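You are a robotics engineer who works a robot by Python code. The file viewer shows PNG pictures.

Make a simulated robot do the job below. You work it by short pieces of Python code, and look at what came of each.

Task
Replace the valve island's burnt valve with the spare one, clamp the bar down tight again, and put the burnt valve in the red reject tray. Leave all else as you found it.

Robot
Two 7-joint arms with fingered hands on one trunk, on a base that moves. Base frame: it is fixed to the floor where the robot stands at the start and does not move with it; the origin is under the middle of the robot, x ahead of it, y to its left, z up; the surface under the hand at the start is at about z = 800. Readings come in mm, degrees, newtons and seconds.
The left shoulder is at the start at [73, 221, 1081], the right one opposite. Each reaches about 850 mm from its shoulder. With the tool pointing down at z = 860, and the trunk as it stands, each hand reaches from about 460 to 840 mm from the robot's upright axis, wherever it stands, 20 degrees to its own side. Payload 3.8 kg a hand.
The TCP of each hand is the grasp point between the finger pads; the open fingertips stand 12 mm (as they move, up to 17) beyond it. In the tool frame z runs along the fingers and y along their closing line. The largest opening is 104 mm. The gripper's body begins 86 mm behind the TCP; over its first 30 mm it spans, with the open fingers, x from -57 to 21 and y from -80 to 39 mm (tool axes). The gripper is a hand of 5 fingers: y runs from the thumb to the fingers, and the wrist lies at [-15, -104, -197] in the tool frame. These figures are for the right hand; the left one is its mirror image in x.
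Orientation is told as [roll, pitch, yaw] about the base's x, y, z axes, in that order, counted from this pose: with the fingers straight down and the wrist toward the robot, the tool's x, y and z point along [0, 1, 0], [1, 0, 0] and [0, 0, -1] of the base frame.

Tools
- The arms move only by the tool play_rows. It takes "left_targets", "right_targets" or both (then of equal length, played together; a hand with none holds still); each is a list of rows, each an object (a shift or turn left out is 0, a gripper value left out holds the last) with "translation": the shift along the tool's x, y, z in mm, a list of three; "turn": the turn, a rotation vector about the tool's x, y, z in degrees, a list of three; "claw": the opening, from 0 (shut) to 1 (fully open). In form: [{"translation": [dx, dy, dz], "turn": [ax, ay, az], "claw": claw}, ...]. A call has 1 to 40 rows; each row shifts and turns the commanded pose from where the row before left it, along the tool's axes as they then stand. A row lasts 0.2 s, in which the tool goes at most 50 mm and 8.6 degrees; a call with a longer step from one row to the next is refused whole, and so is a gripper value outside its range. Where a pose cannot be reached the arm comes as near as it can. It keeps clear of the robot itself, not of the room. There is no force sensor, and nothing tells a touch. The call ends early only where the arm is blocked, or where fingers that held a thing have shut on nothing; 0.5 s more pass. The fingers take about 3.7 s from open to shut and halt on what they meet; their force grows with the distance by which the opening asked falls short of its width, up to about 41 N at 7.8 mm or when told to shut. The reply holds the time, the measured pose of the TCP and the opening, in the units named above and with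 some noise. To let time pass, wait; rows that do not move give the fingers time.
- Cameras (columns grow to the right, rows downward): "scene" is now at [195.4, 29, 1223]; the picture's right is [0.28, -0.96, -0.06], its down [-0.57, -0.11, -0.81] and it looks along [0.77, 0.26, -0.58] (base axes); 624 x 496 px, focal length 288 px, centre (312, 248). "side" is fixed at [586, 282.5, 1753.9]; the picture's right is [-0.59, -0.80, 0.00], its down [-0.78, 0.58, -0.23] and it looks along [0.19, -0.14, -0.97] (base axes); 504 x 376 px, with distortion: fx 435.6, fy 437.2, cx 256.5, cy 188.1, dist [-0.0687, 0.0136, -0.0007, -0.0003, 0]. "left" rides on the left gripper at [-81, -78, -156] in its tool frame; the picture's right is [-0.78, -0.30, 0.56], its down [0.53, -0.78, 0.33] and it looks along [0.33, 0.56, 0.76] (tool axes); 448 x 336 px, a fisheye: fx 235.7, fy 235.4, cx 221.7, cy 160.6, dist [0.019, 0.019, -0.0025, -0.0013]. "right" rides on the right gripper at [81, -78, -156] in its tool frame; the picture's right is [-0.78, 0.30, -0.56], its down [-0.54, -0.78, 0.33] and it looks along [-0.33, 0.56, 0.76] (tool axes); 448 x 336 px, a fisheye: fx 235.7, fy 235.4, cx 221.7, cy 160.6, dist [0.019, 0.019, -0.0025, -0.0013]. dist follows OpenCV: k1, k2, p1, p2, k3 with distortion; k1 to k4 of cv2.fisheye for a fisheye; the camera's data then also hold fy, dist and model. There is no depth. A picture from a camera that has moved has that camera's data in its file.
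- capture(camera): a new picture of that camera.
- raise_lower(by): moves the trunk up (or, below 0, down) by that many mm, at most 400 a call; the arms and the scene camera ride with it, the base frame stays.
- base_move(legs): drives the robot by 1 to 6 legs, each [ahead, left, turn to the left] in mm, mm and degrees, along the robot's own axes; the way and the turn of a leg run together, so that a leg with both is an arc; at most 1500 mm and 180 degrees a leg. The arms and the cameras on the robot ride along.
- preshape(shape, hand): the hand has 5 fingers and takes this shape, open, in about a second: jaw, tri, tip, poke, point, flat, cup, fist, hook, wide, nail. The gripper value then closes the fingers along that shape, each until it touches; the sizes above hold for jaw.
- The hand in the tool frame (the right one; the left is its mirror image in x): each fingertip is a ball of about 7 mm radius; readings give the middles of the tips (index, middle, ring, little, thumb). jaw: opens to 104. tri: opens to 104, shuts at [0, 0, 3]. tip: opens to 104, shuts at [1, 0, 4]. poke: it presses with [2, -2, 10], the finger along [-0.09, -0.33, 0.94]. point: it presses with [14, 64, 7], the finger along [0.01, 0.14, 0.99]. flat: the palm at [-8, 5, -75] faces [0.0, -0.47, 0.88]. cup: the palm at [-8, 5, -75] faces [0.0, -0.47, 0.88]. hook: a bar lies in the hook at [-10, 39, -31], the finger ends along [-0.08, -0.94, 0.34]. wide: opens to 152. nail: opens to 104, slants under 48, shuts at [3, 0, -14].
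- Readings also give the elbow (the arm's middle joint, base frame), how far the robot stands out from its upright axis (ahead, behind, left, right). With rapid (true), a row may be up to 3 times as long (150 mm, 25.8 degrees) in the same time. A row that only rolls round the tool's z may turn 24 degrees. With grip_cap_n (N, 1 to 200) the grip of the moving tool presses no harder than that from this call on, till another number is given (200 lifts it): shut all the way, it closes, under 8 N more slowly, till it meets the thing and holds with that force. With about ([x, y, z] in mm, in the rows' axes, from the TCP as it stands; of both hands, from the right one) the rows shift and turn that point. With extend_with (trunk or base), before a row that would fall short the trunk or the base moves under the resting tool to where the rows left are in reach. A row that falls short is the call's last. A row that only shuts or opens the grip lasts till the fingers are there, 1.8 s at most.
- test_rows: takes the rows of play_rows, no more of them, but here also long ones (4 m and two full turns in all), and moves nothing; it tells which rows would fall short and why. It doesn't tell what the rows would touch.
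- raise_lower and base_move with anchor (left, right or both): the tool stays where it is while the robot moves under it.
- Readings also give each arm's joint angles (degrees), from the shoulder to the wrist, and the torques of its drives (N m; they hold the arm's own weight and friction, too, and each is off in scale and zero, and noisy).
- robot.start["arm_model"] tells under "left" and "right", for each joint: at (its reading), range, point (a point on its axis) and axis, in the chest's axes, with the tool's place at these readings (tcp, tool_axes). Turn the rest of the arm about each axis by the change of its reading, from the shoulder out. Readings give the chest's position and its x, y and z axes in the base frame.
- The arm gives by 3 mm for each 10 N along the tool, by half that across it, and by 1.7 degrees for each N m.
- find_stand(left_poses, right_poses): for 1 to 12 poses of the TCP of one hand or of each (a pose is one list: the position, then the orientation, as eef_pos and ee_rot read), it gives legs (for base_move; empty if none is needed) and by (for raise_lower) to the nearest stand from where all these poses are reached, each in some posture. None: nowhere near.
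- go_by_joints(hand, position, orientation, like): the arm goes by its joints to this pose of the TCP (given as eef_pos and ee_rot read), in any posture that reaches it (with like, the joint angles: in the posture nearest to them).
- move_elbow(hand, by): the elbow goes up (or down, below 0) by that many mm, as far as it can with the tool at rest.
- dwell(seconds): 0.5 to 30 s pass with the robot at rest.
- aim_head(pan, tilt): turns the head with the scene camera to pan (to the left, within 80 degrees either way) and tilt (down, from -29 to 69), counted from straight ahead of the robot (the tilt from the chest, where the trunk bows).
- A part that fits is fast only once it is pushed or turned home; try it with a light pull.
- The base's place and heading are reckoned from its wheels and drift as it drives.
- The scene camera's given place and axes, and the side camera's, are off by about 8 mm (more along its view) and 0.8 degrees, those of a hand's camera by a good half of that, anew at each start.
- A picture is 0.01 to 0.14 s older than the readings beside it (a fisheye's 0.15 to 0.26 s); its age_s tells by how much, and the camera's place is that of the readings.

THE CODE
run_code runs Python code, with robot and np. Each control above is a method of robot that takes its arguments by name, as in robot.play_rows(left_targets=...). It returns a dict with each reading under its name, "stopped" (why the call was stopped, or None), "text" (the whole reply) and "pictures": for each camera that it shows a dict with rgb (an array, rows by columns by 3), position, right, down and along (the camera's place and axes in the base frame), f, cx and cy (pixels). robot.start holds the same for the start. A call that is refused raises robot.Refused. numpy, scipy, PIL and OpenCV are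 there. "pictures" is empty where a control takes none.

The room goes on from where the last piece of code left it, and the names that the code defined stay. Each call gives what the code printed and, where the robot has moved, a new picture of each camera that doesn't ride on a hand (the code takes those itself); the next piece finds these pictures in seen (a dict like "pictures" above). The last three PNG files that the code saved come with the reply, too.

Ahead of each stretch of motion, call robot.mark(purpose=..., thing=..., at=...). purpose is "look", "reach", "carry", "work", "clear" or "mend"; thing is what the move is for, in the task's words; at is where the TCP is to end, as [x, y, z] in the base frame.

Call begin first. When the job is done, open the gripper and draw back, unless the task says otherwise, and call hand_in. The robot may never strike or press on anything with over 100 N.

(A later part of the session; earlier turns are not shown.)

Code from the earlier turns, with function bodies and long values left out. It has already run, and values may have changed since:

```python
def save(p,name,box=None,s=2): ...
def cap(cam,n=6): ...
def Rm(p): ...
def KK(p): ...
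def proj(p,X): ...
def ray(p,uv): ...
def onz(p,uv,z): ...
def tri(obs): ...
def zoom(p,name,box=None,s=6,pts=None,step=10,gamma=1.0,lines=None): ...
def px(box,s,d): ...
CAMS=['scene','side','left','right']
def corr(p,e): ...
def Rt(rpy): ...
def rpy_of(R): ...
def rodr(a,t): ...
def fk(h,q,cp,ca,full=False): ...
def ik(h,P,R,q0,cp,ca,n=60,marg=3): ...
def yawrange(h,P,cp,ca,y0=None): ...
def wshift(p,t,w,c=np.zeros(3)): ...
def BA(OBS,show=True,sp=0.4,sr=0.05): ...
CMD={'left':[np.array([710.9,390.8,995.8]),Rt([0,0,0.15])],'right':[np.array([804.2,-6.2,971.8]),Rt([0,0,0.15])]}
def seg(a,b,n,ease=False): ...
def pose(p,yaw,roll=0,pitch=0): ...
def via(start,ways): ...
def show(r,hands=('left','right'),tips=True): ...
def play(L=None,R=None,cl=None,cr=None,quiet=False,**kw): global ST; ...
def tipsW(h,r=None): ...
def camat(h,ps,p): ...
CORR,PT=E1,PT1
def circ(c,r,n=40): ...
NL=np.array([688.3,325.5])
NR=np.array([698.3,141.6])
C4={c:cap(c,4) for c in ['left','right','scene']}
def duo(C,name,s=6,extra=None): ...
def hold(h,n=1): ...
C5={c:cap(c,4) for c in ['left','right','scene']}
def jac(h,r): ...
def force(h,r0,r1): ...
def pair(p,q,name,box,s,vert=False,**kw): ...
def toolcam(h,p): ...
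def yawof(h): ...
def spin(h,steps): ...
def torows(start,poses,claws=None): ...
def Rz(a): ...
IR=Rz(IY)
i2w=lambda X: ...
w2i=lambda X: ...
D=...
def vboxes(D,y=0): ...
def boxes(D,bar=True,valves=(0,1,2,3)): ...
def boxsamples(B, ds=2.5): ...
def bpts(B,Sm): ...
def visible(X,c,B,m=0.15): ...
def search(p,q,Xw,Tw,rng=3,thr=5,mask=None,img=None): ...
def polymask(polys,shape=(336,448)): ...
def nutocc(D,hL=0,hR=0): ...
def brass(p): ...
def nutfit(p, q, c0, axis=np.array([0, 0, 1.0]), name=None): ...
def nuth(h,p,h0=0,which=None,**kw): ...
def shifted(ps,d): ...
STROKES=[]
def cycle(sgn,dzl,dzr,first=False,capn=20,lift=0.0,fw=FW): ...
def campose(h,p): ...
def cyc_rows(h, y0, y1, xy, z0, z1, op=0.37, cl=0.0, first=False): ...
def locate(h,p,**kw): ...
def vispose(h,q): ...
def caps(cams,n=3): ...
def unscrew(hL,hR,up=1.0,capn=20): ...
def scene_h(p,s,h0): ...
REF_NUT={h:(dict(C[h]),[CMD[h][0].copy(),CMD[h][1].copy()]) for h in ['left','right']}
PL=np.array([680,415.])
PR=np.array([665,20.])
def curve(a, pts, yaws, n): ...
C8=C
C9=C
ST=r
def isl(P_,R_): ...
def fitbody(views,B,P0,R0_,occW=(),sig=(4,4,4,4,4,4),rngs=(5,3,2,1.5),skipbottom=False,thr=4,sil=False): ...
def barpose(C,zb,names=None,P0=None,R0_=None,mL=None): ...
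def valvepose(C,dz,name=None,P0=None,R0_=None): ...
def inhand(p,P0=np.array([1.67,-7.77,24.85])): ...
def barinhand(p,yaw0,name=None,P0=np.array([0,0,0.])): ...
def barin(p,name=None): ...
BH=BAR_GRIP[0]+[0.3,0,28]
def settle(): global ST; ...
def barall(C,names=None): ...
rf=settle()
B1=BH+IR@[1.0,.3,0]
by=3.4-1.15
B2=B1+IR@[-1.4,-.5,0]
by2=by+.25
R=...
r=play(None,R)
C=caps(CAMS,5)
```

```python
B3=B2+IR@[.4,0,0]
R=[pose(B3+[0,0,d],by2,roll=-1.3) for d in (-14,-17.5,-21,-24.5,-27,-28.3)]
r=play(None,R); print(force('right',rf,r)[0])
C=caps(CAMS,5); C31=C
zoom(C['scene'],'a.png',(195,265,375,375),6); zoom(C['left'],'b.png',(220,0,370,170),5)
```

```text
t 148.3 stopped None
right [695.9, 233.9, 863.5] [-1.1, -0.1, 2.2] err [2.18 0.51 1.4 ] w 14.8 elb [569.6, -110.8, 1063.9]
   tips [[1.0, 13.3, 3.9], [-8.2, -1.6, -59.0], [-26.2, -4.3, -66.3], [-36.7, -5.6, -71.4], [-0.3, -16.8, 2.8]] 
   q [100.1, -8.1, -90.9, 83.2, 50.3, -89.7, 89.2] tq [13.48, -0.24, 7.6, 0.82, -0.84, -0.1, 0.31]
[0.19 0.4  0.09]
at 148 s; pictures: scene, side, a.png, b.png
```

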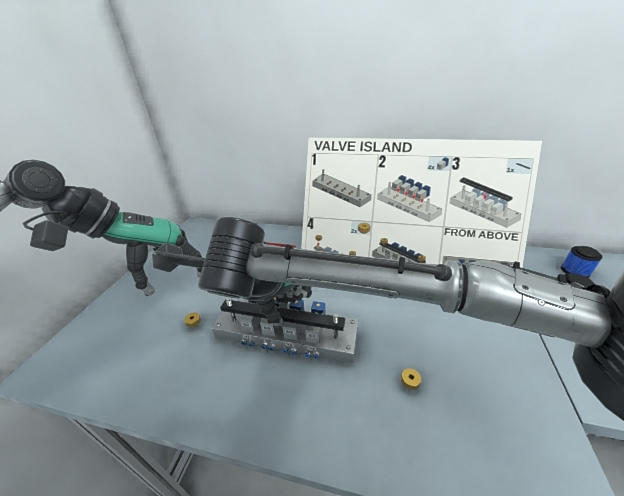

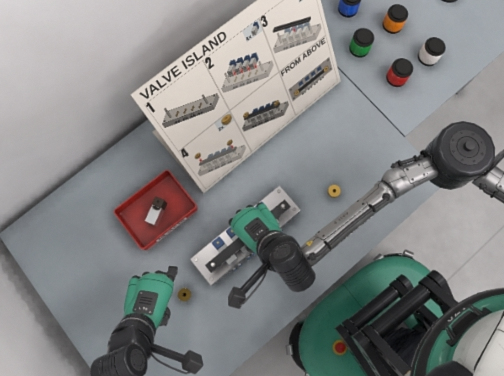

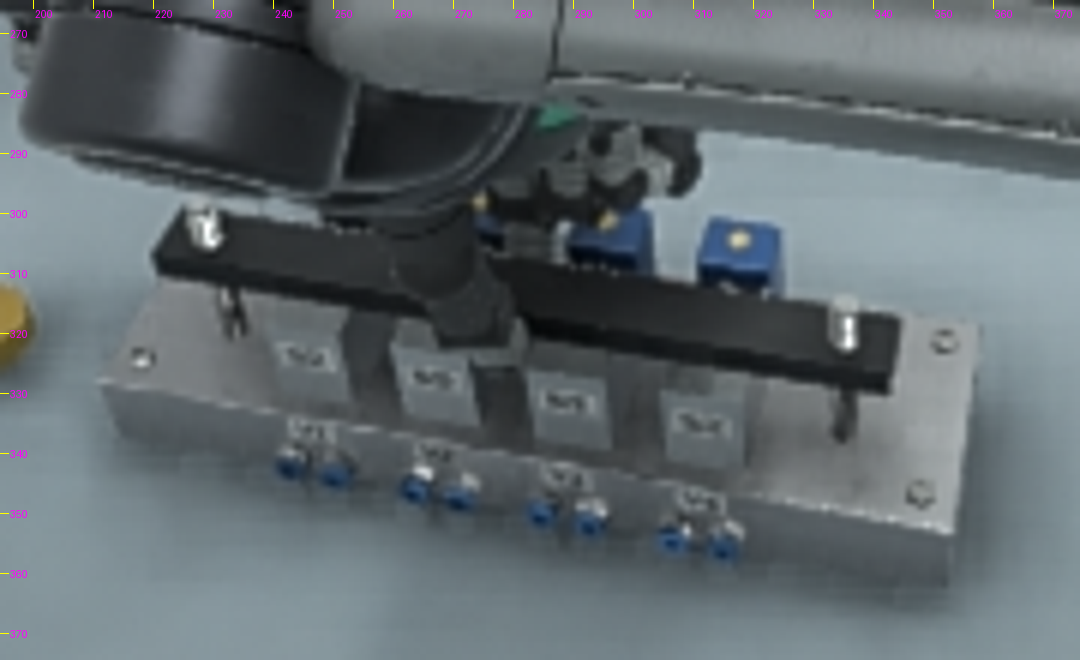

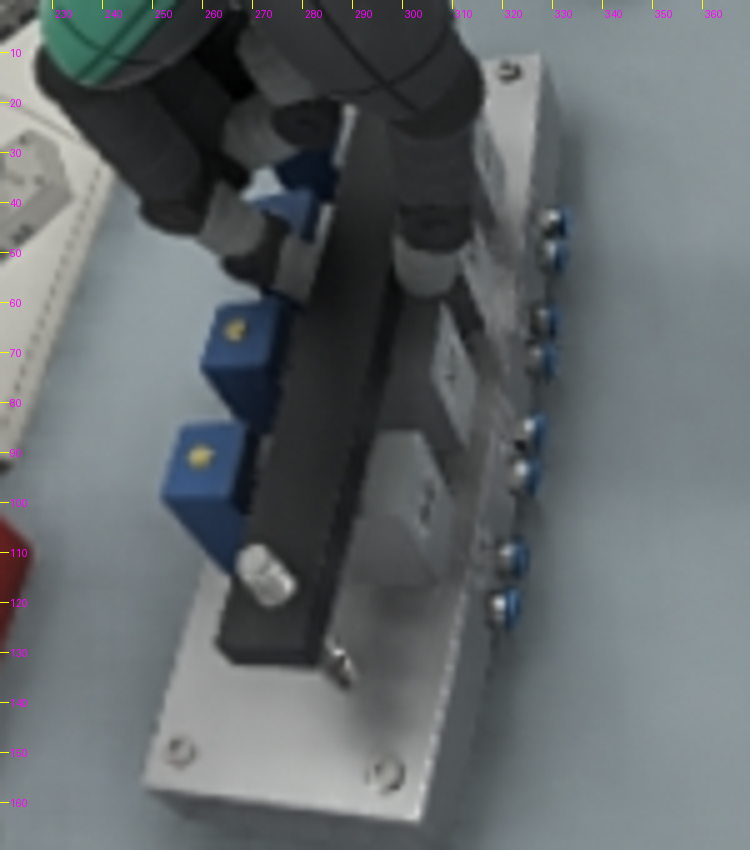

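```python
robot.mark(purpose='clear',thing='clamp bar',at=list(B3+[0,0,5]))
R=hold('right')+[pose(B3+[0,0,d],by2,roll=ro) for d,ro in ((-24,-1.3),(-12,-.8),(5,0))]
R+=curve(R[-1],[[690,200,918],[672,60,905]],[12,62],12)
t=robot.test_rows(right_targets=torows(CMD['right'],R))['text'];print(t)
r=play(None,R,None,[0.27]*4+[0.5]*12,quiet=True)
robot.mark(purpose='reach',thing='thumb nuts (on the table)',at=[*PL,812])
robot.preshape(shape='tri',hand='right'); robot.preshape(shape='tri',hand='left')
L=curve(CMD['left'],[[682,417,862],[*PL,832]],[-3,10],12);R=curve(CMD['right'],[[666,25,865],[*PR,832]],[84,90],12)
r=play(L,R,0.40,0.40,quiet=True)
L=[pose([*PL,z],10) for z in (824,816,812.5,812.5)];R=[pose([*PR,z],90) for z in (824,816,812.5,812.5)]
C=caps(CAMS,3)
print([nutfit(C[h],corr(C[h],CORR[h]),[*P,814])-proj(corr(C[h],CORR[h]),[*P,814])[0] for h,P in (('left',PL),('right',PR))])
duo(C,'a.png'); zoom(C['scene'],'b.png',(150,245,450,400),4)
```

```text
every row is in reach
right fingertips at the last pose, as now bent (base frame): [[678.0, 73.0, 902.0], [679.0, 55.0, 965.0], [694.0, 45.0, 972.0], [703.0, 39.0, 977.0], [665.0, 46.0, 903.0]]
[array([ 1.71, -0.88]), array([0.25, 1.56])]
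at 158 s; pictures: scene, side, a.png, b.png
```

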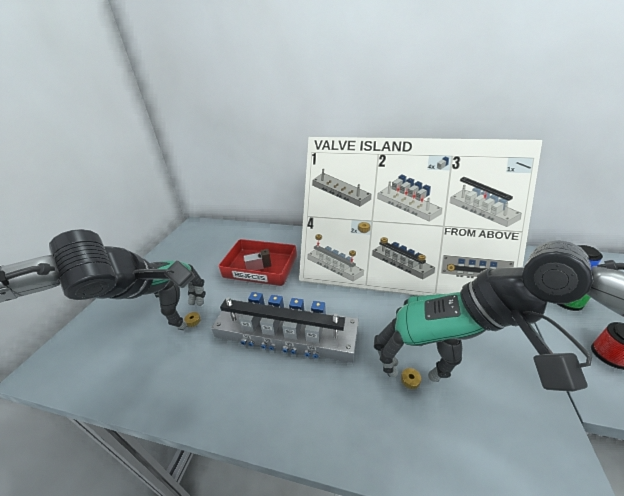

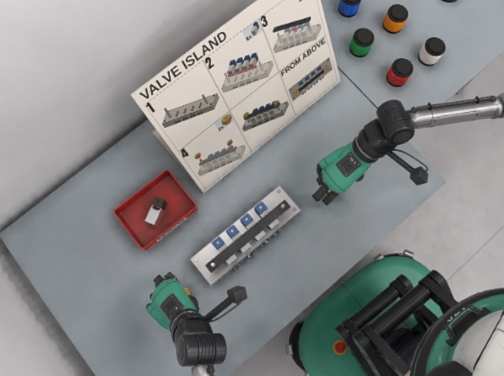

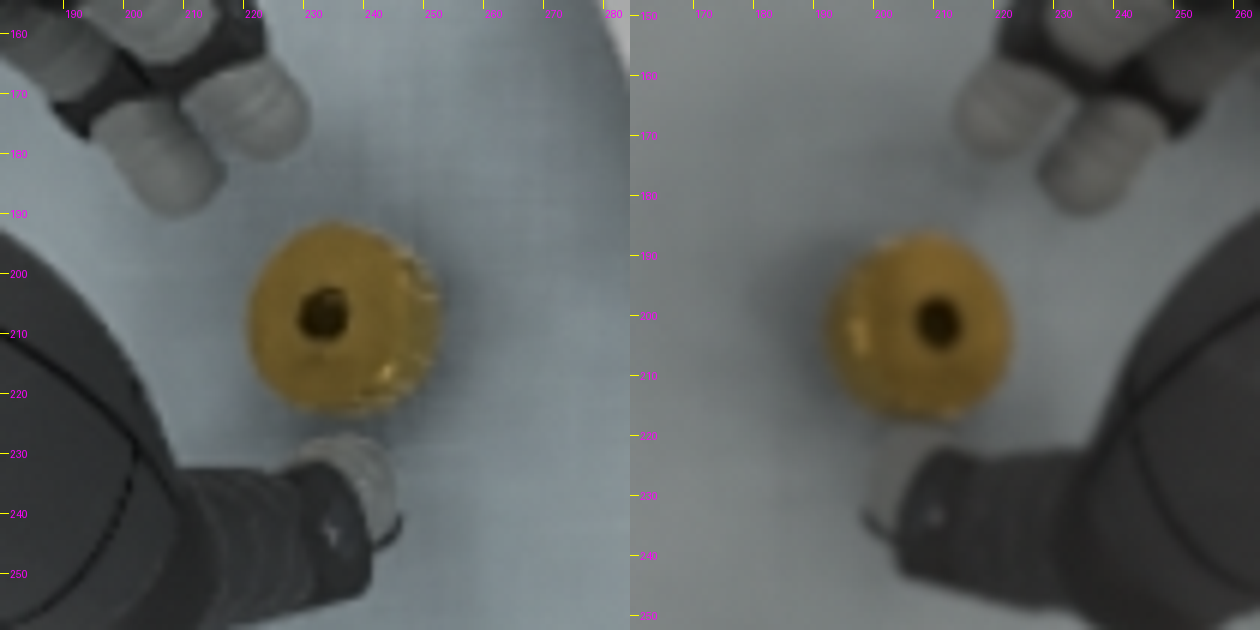

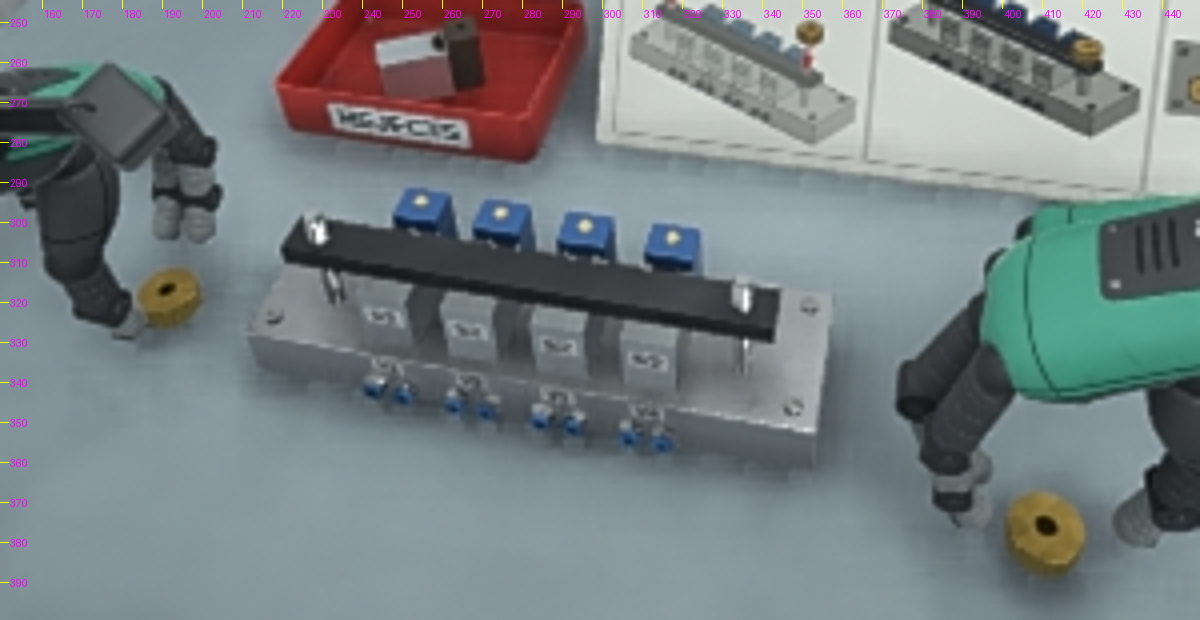

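```python
L=[pose([*PL,z],10) for z in (825,817,813,812,812)];R=[pose([*PR,z],90) for z in (825,817,813,812.3,812.3)]
r=play(L,R,[0.38]*4+[0.0],[0.38]*4+[0.0],grip_cap_n=18)
C=caps(CAMS,4); C32=C
def nutpx(h,p): 
    return nutfit(p,toolcam(h,p),[0,0,-2.],axis=np.array([0,0,-1.]))
for h in ['left','right']: print(h,nutpx(h,C[h]),nutpx(h,REF_NUT[h][0]),nutpx(h,C8[h]),nutpx(h,C9[h]))
duo(C,'a.png')
```

```text
t 160.5 stopped None
left [678.6, 415.3, 812.7] [0.1, -0.1, 9.8] err [-1.4  0.3  0.7] w 20.1 elb [287.9, 552.2, 1088.7]
   tips [[-8.8, 16.8, 2.7], [9.3, 16.3, 2.9], [25.7, -6.5, -60.1], [36.3, -7.0, -64.5], [0.4, -18.0, 3.5]] 
   q [67.7, 95.6, -69.5, 126.4, 52.9, -51.5, 55.9] tq [4.01, 6.55, 9.17, 0.47, -0.69, 0.52, 0.1]
right [666.3, 20.0, 813.2] [0.0, 0.0, 90.1] err [1.3 0.  0.9] w 19.8 elb [503.8, -362.9, 1014.8]
   tips [[9.9, 17.2, 3.6], [-9.9, 17.4, 3.9], [-24.4, -6.1, -61.4], [-35.9, -7.0, -67.0], [0.1, -16.4, 1.9]] 
   q [85.0, 44.2, -81.0, 107.9, 95.8, -58.1, -32.6] tq [13.14, 0.41, 8.14, 1.87, 0.39, 0.62, 0.25]
left [220.69 203.26] [220.55 203.03] [221.83 203.57] [221.57 203.62]
right [223.82 195.72] [224.21 196.58] [223.23 196.3 ] [223.   196.11]
at 161 s; pictures: scene, side, a.png
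```

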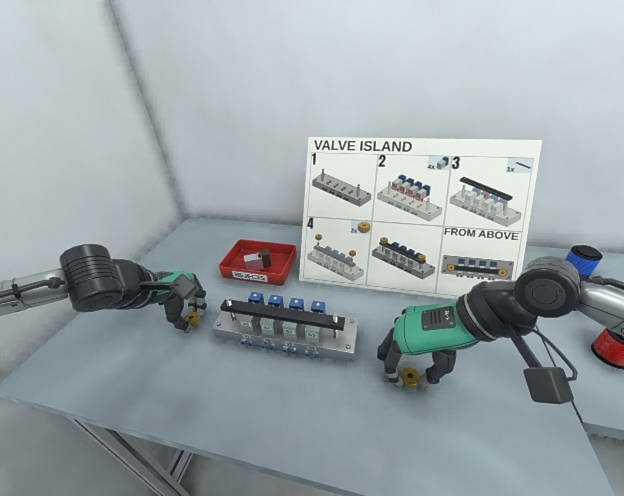

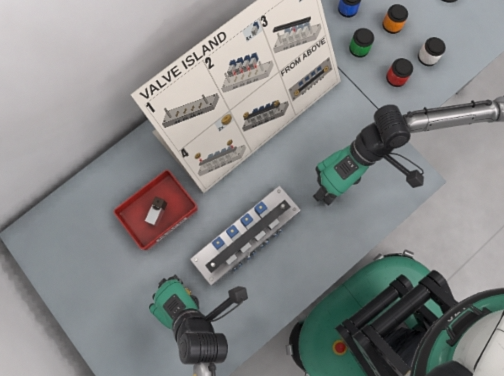

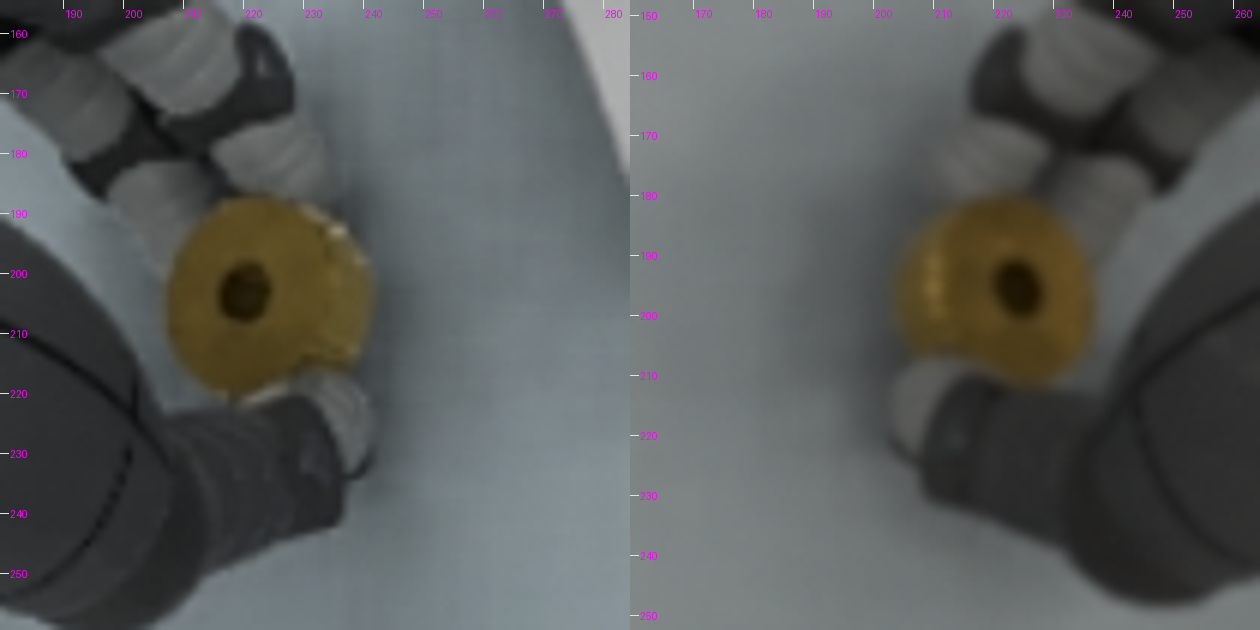

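```python
L=[pose([*PL,817],10)];R=[pose([*PR,817],90)]
L+=curve(L[-1],[[680,412,865],[684,375,908],[NL[0],NL[1]+3,906],[*NL,895]],[14,24,30,30],15)
R+=curve(R[-1],[[666,25,865],[682,80,910],[NR[0]-1,NR[1]-4,906],[*NR,895]],[102,125,144,145],15)
L+=[L[-1]]*3;R+=[R[-1]]*3
t=robot.test_rows(left_targets=torows(CMD['left'],L),right_targets=torows(CMD['right'],R))['text'];print(t)
def nutpose(C,verbose=True):
    out={}
    qs=locate('scene',C['scene'])
    for h,s in (('left',1),('right',-1)):
        q=locate(h,C[h],occ=nutocc(D,15,15)); v=vispose(h,q); u=nutpx(h,C[h]); tc=toolcam(h,C[h])
        top=onz(tc,u,-2.0); a=w2i(v[0]+v[1]@top)-[0,s*D['sy'],0]; b=w2i(v[0]+v[1]@(top+[0,0,16.4]))-[0,s*D['sy'],0]
        print(h,'top',a,'bottom',b,'rpy',rpy_of(v[1]),q['fit'],u)
        if h=='right':
            us=nutfit(C['scene'],qs,v[0]+v[1]@top); X,res=tri([(q,u),(qs,us)]); print('   tri top',w2i(X)-[0,s*D['sy'],0],res)
        out[h]=b
    return out
if t.startswith('every'):
    robot.mark(purpose='carry',thing='thumb nuts (onto the studs)',at=[*NL,882])
    r=play(L,R); FREE_N=r
    C=caps(CAMS,5); C33=C
    print('reference'); nutpose(STROKES[-1][0]); print('now'); nutpose(C)
    duo(C,'a.png'); zoom(C['scene'],'b.png',(195,265,375,375),6)
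```

```text
every row is in reach
left fingertips at the last pose, as now bent (base frame): [[707.0, 326.0, 890.0], [697.0, 341.0, 891.0], [669.0, 344.0, 954.0], [664.0, 353.0, 959.0], [672.0, 316.0, 891.0]]
right fingertips at the last pose, as now bent (base frame): [[680.0, 145.0, 892.0], [690.0, 160.0, 892.0], [719.0, 159.0, 958.0], [725.0, 168.0, 963.0], [713.0, 133.0, 893.0]]
t 164.8 stopped None
left [686.6, 324.2, 894.3] [-0.2, 0.1, 30.0] err [-1.7 -1.3 -0.7] w 20.2 elb [378.0, 535.6, 1049.0]
   tips [[-8.8, 16.8, 2.7], [9.1, 15.6, 4.1], [24.9, -3.7, -66.0], [37.1, -6.7, -70.5], [0.4, -18.0, 3.5]] 
   q [77.8, 75.1, -61.5, 132.2, 51.5, -93.0, 81.8] tq [6.92, 2.84, 10.12, 0.33, -0.92, 0.1, 0.04]
right [700.4, 142.5, 896.6] [0.0, 0.1, 144.8] err [2.1 0.9 1.6] w 20.1 elb [573.1, -150.4, 1060.7]
   tips [[10.2, 16.1, 4.4], [-9.9, 17.4, 3.9], [-25.3, -4.1, -65.5], [-37.7, -6.6, -69.9], [0.1, -16.4, 1.9]] 
   q [97.2, -0.4, -76.8, 54.3, 114.9, -96.8, -86.6] tq [16.59, -0.63, 6.46, 1.67, 0.81, 0.04, 0.28]
reference
left top [ 0.82 -0.44 63.4 ] bottom [ 0.86 -0.66 47.  ] rpy [-0.77  0.2  27.93] (375, 0.25) [220.55 203.03]
right top [ 0.42  1.24 68.36] bottom [ 0.3   1.07 51.96] rpy [  0.73   0.04 144.62] (66, 0.09) [224.21 196.58]
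   tri top [ 0.06  0.67 67.9 ] [array([-1. , -0.2]), array([-0.4, -0.4])]
now
left top [-0.67 -0.94 71.56] bottom [-0.72 -1.06 55.16] rpy [-0.29  0.33 29.53] (368, 0.3) [220.91 202.73]
right top [ 0.4   2.4  75.14] bottom [ 0.28  2.26 58.74] rpy [  0.64  -0.01 144.49] (72, 0.12) [224.92 196.17]
   tri top [-0.09  2.57 73.6 ] [array([-1. , -0.2]), array([-0.4, -0.4])]
at 165 s; pictures: scene, side, a.png, b.png
```

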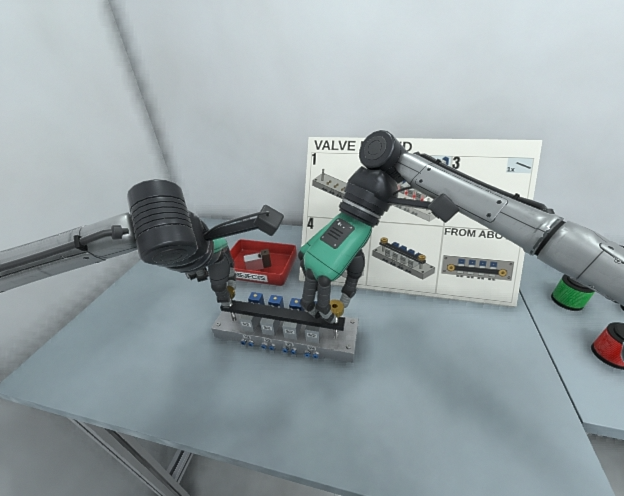

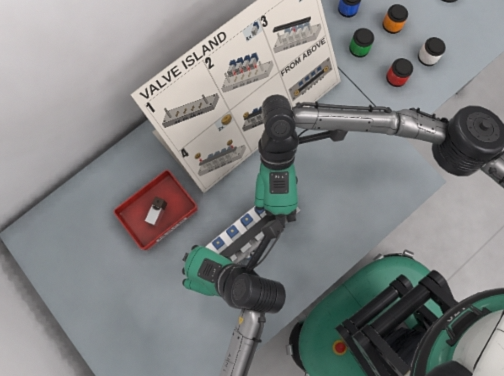

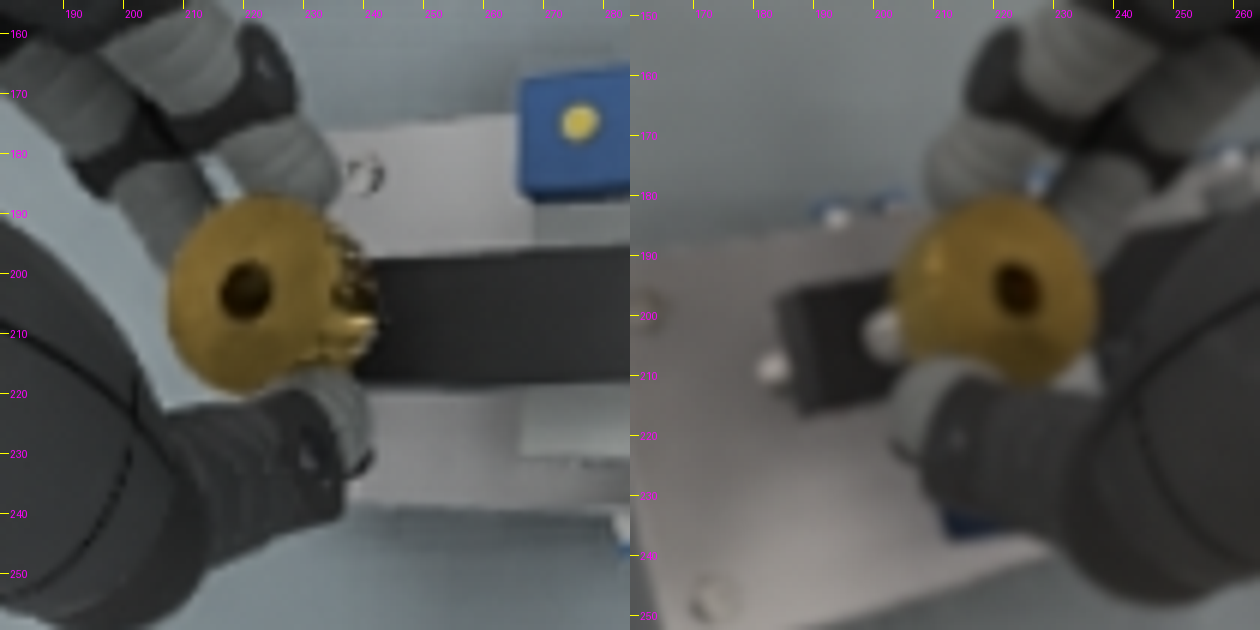

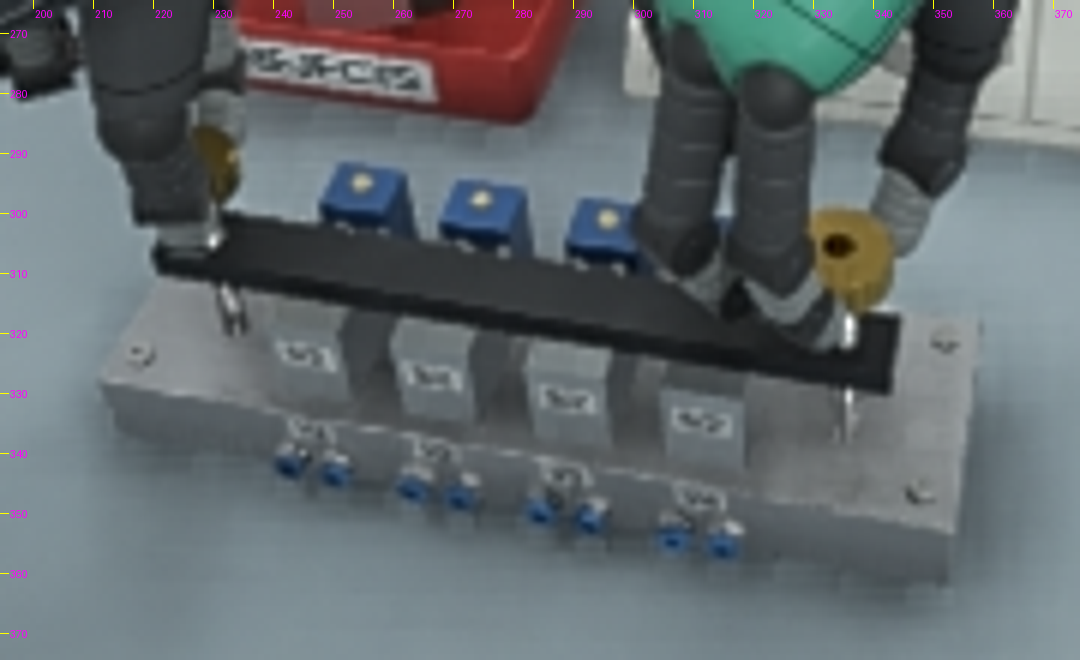

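```python
NL2=NL+(IR@[1.3,.6,0])[:2];NR2=NR+(IR@[-.1,-1.8,0])[:2]
L=[pose([*NL2,z],30) for z in (894.5,893.5,892,890,888.5,888.5,888.5)];R=[pose([*NR2,z],145) for z in (893.5,891.5,890,888,886.5,886.5,886.5)]
r=play(L,R)
for h in ['left','right']: print(h,force(h,FREE_N,r)[0])
C=caps(CAMS,5); C34=C; nutpose(C)
print(scene_h(C['scene'],1,7),scene_h(C['scene'],-1,7))
duo(C,'a.png'); zoom(C['scene'],'b.png',(195,265,375,375),6)
```

```text
t 166.2 stopped None
left [689.7, 326.1, 886.6] [-0.2, 0.1, 30.0] err [ 0.13 -0.07 -1.9 ] w 20.1 elb [382.0, 537.9, 1048.3]
   tips [[-8.0, 15.8, 3.4], [8.1, 15.8, 2.7], [24.9, -3.7, -66.0], [37.1, -6.7, -70.5], [0.2, -19.3, 3.5]] 
   q [77.1, 75.0, -61.9, 131.8, 50.5, -92.2, 82.0] tq [6.34, 3.69, 9.79, 0.38, -0.99, 0.22, 0.07]
right [699.4, 141.8, 888.0] [0.0, 0.1, 144.8] err [1.1 2.  1.5] w 20.1 elb [573.8, -152.4, 1053.5]
   tips [[10.2, 16.1, 4.4], [-8.8, 17.3, 3.5], [-25.3, -4.1, -65.5], [-37.7, -6.6, -69.9], [-0.2, -18.9, 2.5]] 
   q [96.3, 0.3, -77.0, 55.3, 114.3, -96.1, -86.8] tq [15.65, -1.08, 5.95, 1.74, 0.96, -0.41, 0.33]
left [-1.11 -0.08  1.26]
right [2.19 1.06 1.03]
left top [ 1.14 -0.26 65.45] bottom [ 1.05 -0.39 49.05] rpy [-0.27  0.49 29.51] (365, 0.29) [221.   203.18]
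right top [ 0.22  0.39 66.67] bottom [ 0.08  0.25 50.27] rpy [  0.68  -0.06 144.33] (66, 0.1) [225.07 197.06]
   tri top [-0.36  0.93 64.53] [array([-1.1, -0.2]), array([-0.4, -0.5])]
7.7 6.54
at 166 s; pictures: scene, side, a.png, b.png
```

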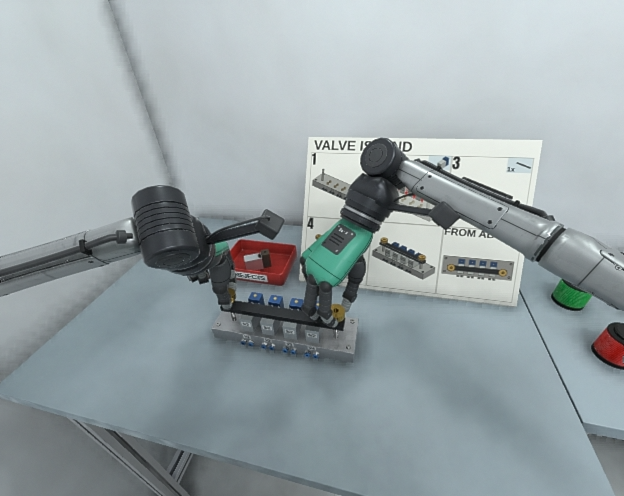

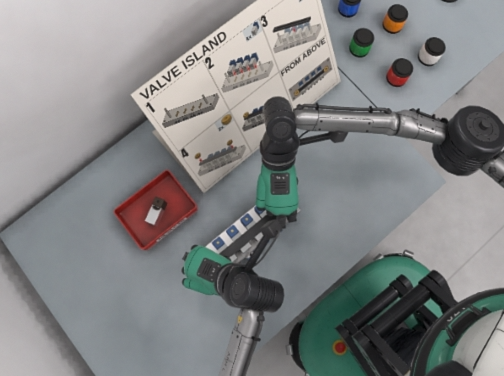

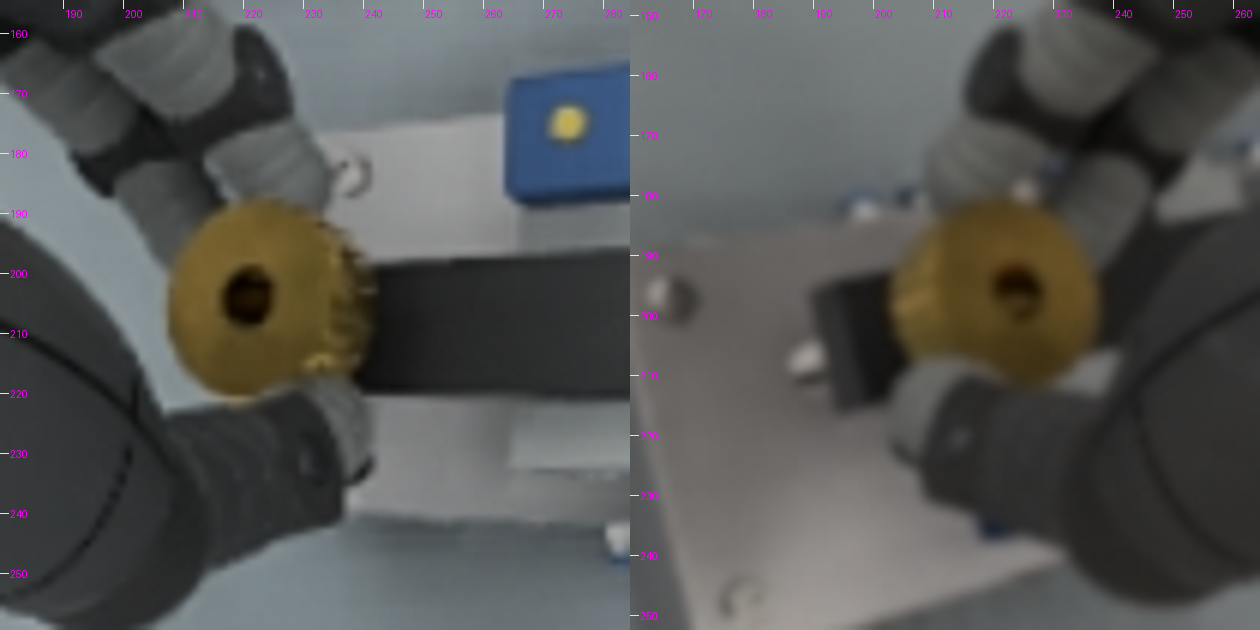

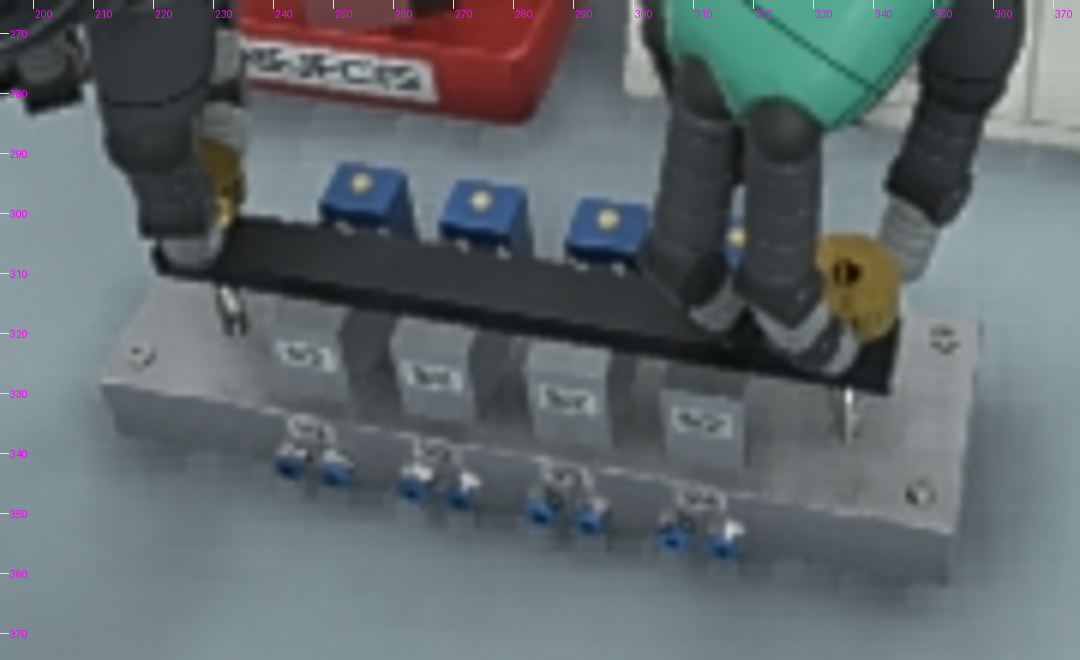

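```python
XY={'left':(np.array([689.3,326.1]),np.array([689.9,325.8])),'right':(np.array([698.4,140.4]),np.array([696.8,140.7]))}
YW={'left':(30,-130),'right':(145,-15)}
def scr_rows(h,z0,z1,first=False,op=0.37):
    P,R_=CMD[h]; ps=[];c=[]; y0,y1=YW[h]
    def sw(P,R_,ya,yb,xy,z,cv):
        sg=np.sign(yb-ya); rest=yb-ya-sg*7.5; w=np.array([13,23,23.5,23.5,23.5,23.5,22.5])
        for a in w/w.sum()*rest:
            R_=R_@Rz(-a); ps.append([P.copy(),R_]); c.append(cv)
        ps.append(pose([*xy,z],yb)); c.append(cv); return ps[-1]
    if not first:
        ps.append([P.copy(),R_]); c.append(op)
        P,R_=sw(P,R_,yawof(h),y0,XY[h][0],z0,op)
        ps.append([P.copy(),R_]); c.append(0.0)
    sw(P,R_,y0,y1,XY[h][1],z1,0.0)
    return ps,c
SCR=[]
def report(r,hh):
    C=caps(['scene','left','right']); SCR.append((C,r))
    hs=[scene_h(C['scene'],1,hh),scene_h(C['scene'],-1,hh)]
    print('stroke',len(SCR),'t',r['t'],r['stopped'],'scene h',hs)
    for h in ['left','right']:
        print('  ',h,'cmd z',round(CMD[h][0][2],1),'err',campose(h,C[h])[0]-CMD[h][0],r[h+'_ee_rot'],nuth(h,C[h],hh+1),'w',r[h+'_grip_width'],r[h+'_joint torques'])
    return C
robot.mark(purpose='work',thing='thumb nuts (screw down)',at=[*NL,878])
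L=[pose([*XY['left'][0],z],30) for z in (886,883.5,881.5)];R=[pose([*XY['right'][0],z],145) for z in (884.5,882.5,880.8)]
r=play(L,R)
for h in ['left','right']: print(h,force(h,FREE_N,r)[0])
C=caps(['scene']); print(scene_h(C['scene'],1,3),scene_h(C['scene'],-1,3))
L,cl=scr_rows('left',881.5,881.2,True);R,cr=scr_rows('right',880.8,880.5,True)
r=play(L,R,cl,cr,quiet=True); C=report(r,2.5)
duo(C,'a.png'); zoom(C['scene'],'b.png',(195,265,375,375),6)
```

```text
t 167.1 stopped None
left [688.2, 325.8, 882.2] [-0.3, 0.0, 30.0] err [-1.1 -0.3  0.7] w 20.1 elb [377.5, 538.6, 1049.9]
   tips [[-8.0, 15.8, 3.4], [8.1, 15.8, 2.7], [24.9, -3.7, -66.0], [37.1, -6.7, -70.5], [0.2, -19.3, 3.5]] 
   q [76.4, 75.3, -62.3, 132.0, 49.7, -91.4, 82.4] tq [4.97, 3.31, 7.07, 1.28, 0.01, -0.03, 0.03]
right [699.5, 140.8, 884.4] [0.0, 0.1, 144.6] err [1.1 0.4 3.6] w 20.1 elb [573.9, -154.8, 1052.5]
   tips [[10.1, 16.1, 2.8], [-8.8, 17.3, 3.5], [-25.3, -4.1, -65.5], [-37.7, -6.6, -69.9], [-0.2, -18.9, 2.5]] 
   q [95.8, 0.1, -77.1, 54.8, 114.0, -96.0, -87.2] tq [14.61, -1.9, 5.09, 1.67, 0.61, -0.35, 0.27]
left [1.57 1.08 5.74]
right [2.15 0.75 4.15]
2.86 3.26
stroke 1 t 169.2 None scene h [3.59, 3.74]
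   left cmd z 881.2 err [-0.3  -0.45 -0.5 ] [0.2, 0.1, -130.1] (array([-0.24, -0.01,  6.19]), array([220.06, 202.68]), (79, 0.14)) w 19.1 [8.1, 2.92, 8.37, 2.27, 0.69, -0.09, 0.08]
   right cmd z 880.5 err [0.04 1.96 2.42] [0.4, -0.2, -15.5] (array([1.05, 0.57, 5.49]), array([223.23, 194.21]), (375, 0.22)) w 20.1 [12.73, 0.09, 5.73, 0.28, 0.07, -1.04, 0.03]
at 169 s; pictures: scene, side, a.png, b.png
```

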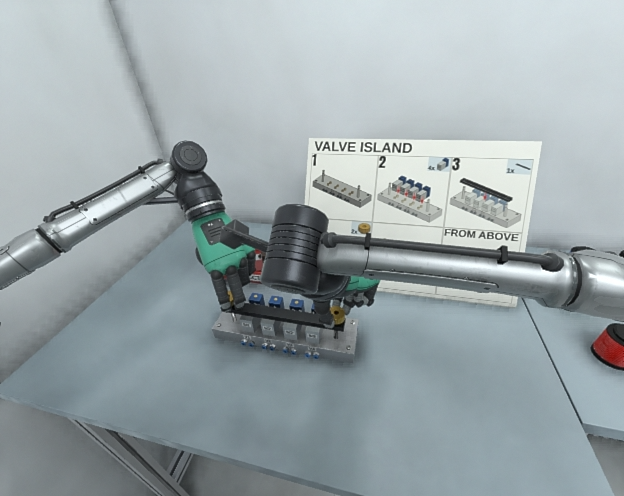

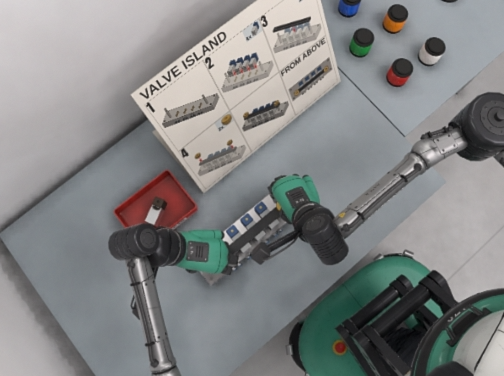

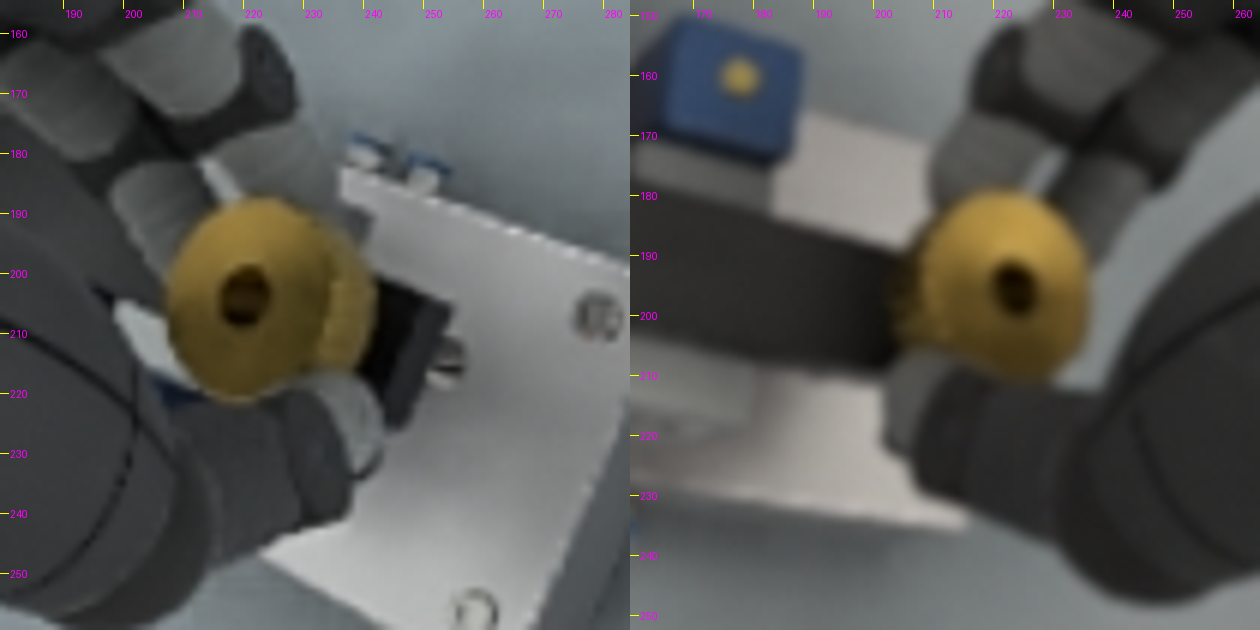

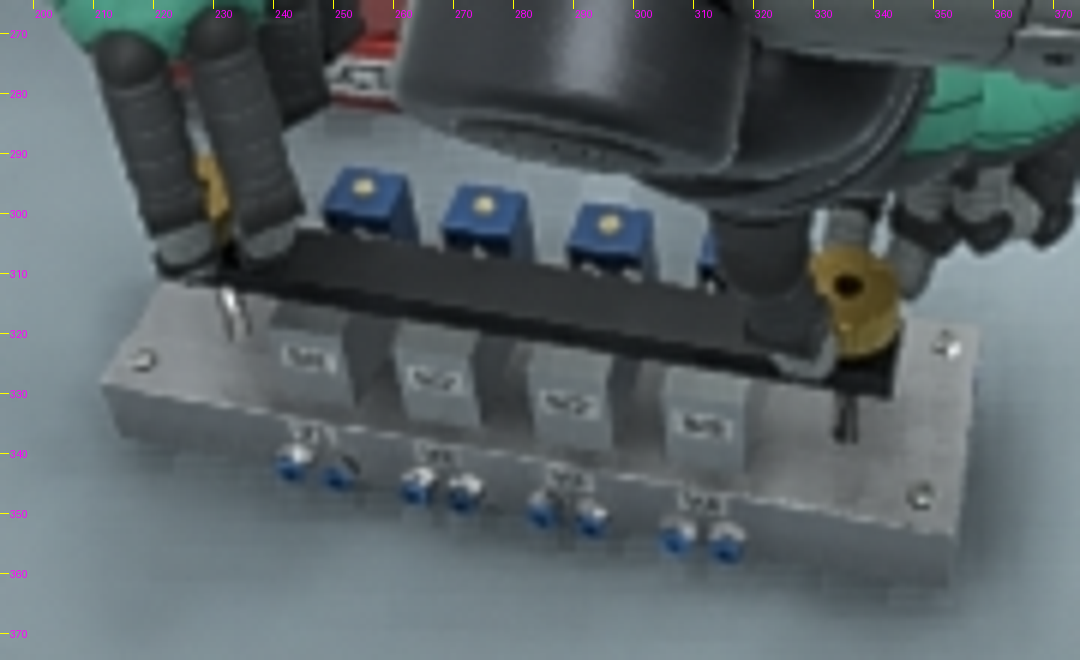

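```python
print('tight ref',[(scene_h(c['scene'],1,-1),scene_h(c['scene'],-1,-1)) for c in (C4,C5)])
def scr_rows(h,z0,z1,op=0.37,y1=None,w2=(17,23.5,23.5,23.5,23.5,23.5,18)):
    P,R_=CMD[h]; ps=[];c=[]; y0=YW[h][0]; y1=YW[h][1] if y1 is None else y1
    ps.append([P.copy(),R_]); c.append(op)
    rest=y0-yawof(h)-7.5; w=np.array([13,23,23.5,23.5,23.5,23.5,22.5])
    for a in w/w.sum()*rest:
        R_=R_@Rz(-a); ps.append([P.copy(),R_]); c.append(op)
    ps.append(pose([*XY[h][0],z0],y0)); c.append(op)
    ps.append(ps[-1]); c.append(0.0)
    P,R_=pose([*(XY[h][0]+XY[h][1])/2,z1],y0-7.5); ps.append([P,R_]); c.append(0.0)
    w=np.array(w2,float)
    for a in w/w.sum()*(y1-y0+7.5):
        R_=R_@Rz(-a); ps.append([P.copy(),R_]); c.append(0.0)
    return ps,c
def screw(hL,hR,capn=18,dn=1.8,**kw):
    L,cl=scr_rows('left',878.3+hL,878.3+hL-dn,**kw);R,cr=scr_rows('right',877.3+hR,877.3+hR-dn,**kw)
    r=play(L,R,cl,cr,quiet=True,grip_cap_n=capn); return r,report(r,min(hL,hR)-1.5)
for hh in (4.6,4.3,3.9):
    r,C=screw(hh,hh)
    if r['stopped']: break
duo(C,'a.png'); zoom(C['scene'],'b.png',(195,265,375,375),6)
```

```text
tight ref [(-1.49, -0.09), (-1.0, -1.3)]
stroke 2 t 175.7 None scene h [2.97, 2.18]
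   left cmd z 881.1 err [ 0.24  0.25 -0.32] [0.7, -0.1, -129.9] (array([0.09, 0.01, 6.29]), array([218.95, 202.18]), (80, 0.14)) w 19.9 [9.14, 1.49, 8.61, 1.93, 1.17, -0.47, 0.13]
   right cmd z 880.1 err [0.05 2.88 1.81] [0.4, -0.2, -14.7] (array([0.81, 0.48, 3.75]), array([223.84, 195.6 ]), (376, 0.22)) w 19.4 [13.68, 1.76, 5.99, -0.95, -0.51, -1.2, 0.15]
stroke 3 t 182.2 None scene h [2.83, 1.67]
   left cmd z 880.8 err [ 0.89 -0.18  0.68] [0.8, -0.2, -129.8] (array([-3.85, -0.12,  0.99]), array([219.16, 201.4 ]), (44, 0.21)) w 20.0 [8.99, 1.66, 8.39, 1.74, 0.79, -0.13, 0.01]
   right cmd z 879.8 err [-1.24  2.94  1.29] [0.2, -0.3, -15.1] (array([-0.83, -0.56, -1.74]), array([222.42, 195.63]), (198, 0.43)) w 20.3 [13.39, 1.35, 6.07, -0.8, -0.23, -1.15, 0.14]
stroke 4 t 189.0 None scene h [1.87, 1.99]
   left cmd z 880.4 err [ 0.2  -0.34 -1.02] [0.0, -0.4, -129.8] (array([0.09, 0.  , 5.13]), array([219.  , 202.47]), (77, 0.15)) w 20.0 [9.15, 1.75, 8.75, 1.45, 0.73, -0.13, 0.03]
   right cmd z 879.4 err [0.36 2.42 1.96] [0.4, -0.5, -15.2] (array([0.85, 0.49, 2.98]), array([223.55, 195.29]), (384, 0.21)) w 19.5 [12.72, 2.08, 5.01, -0.52, -0.17, -1.44, 0.08]
at 189 s; pictures: scene, side, a.png, b.png
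```

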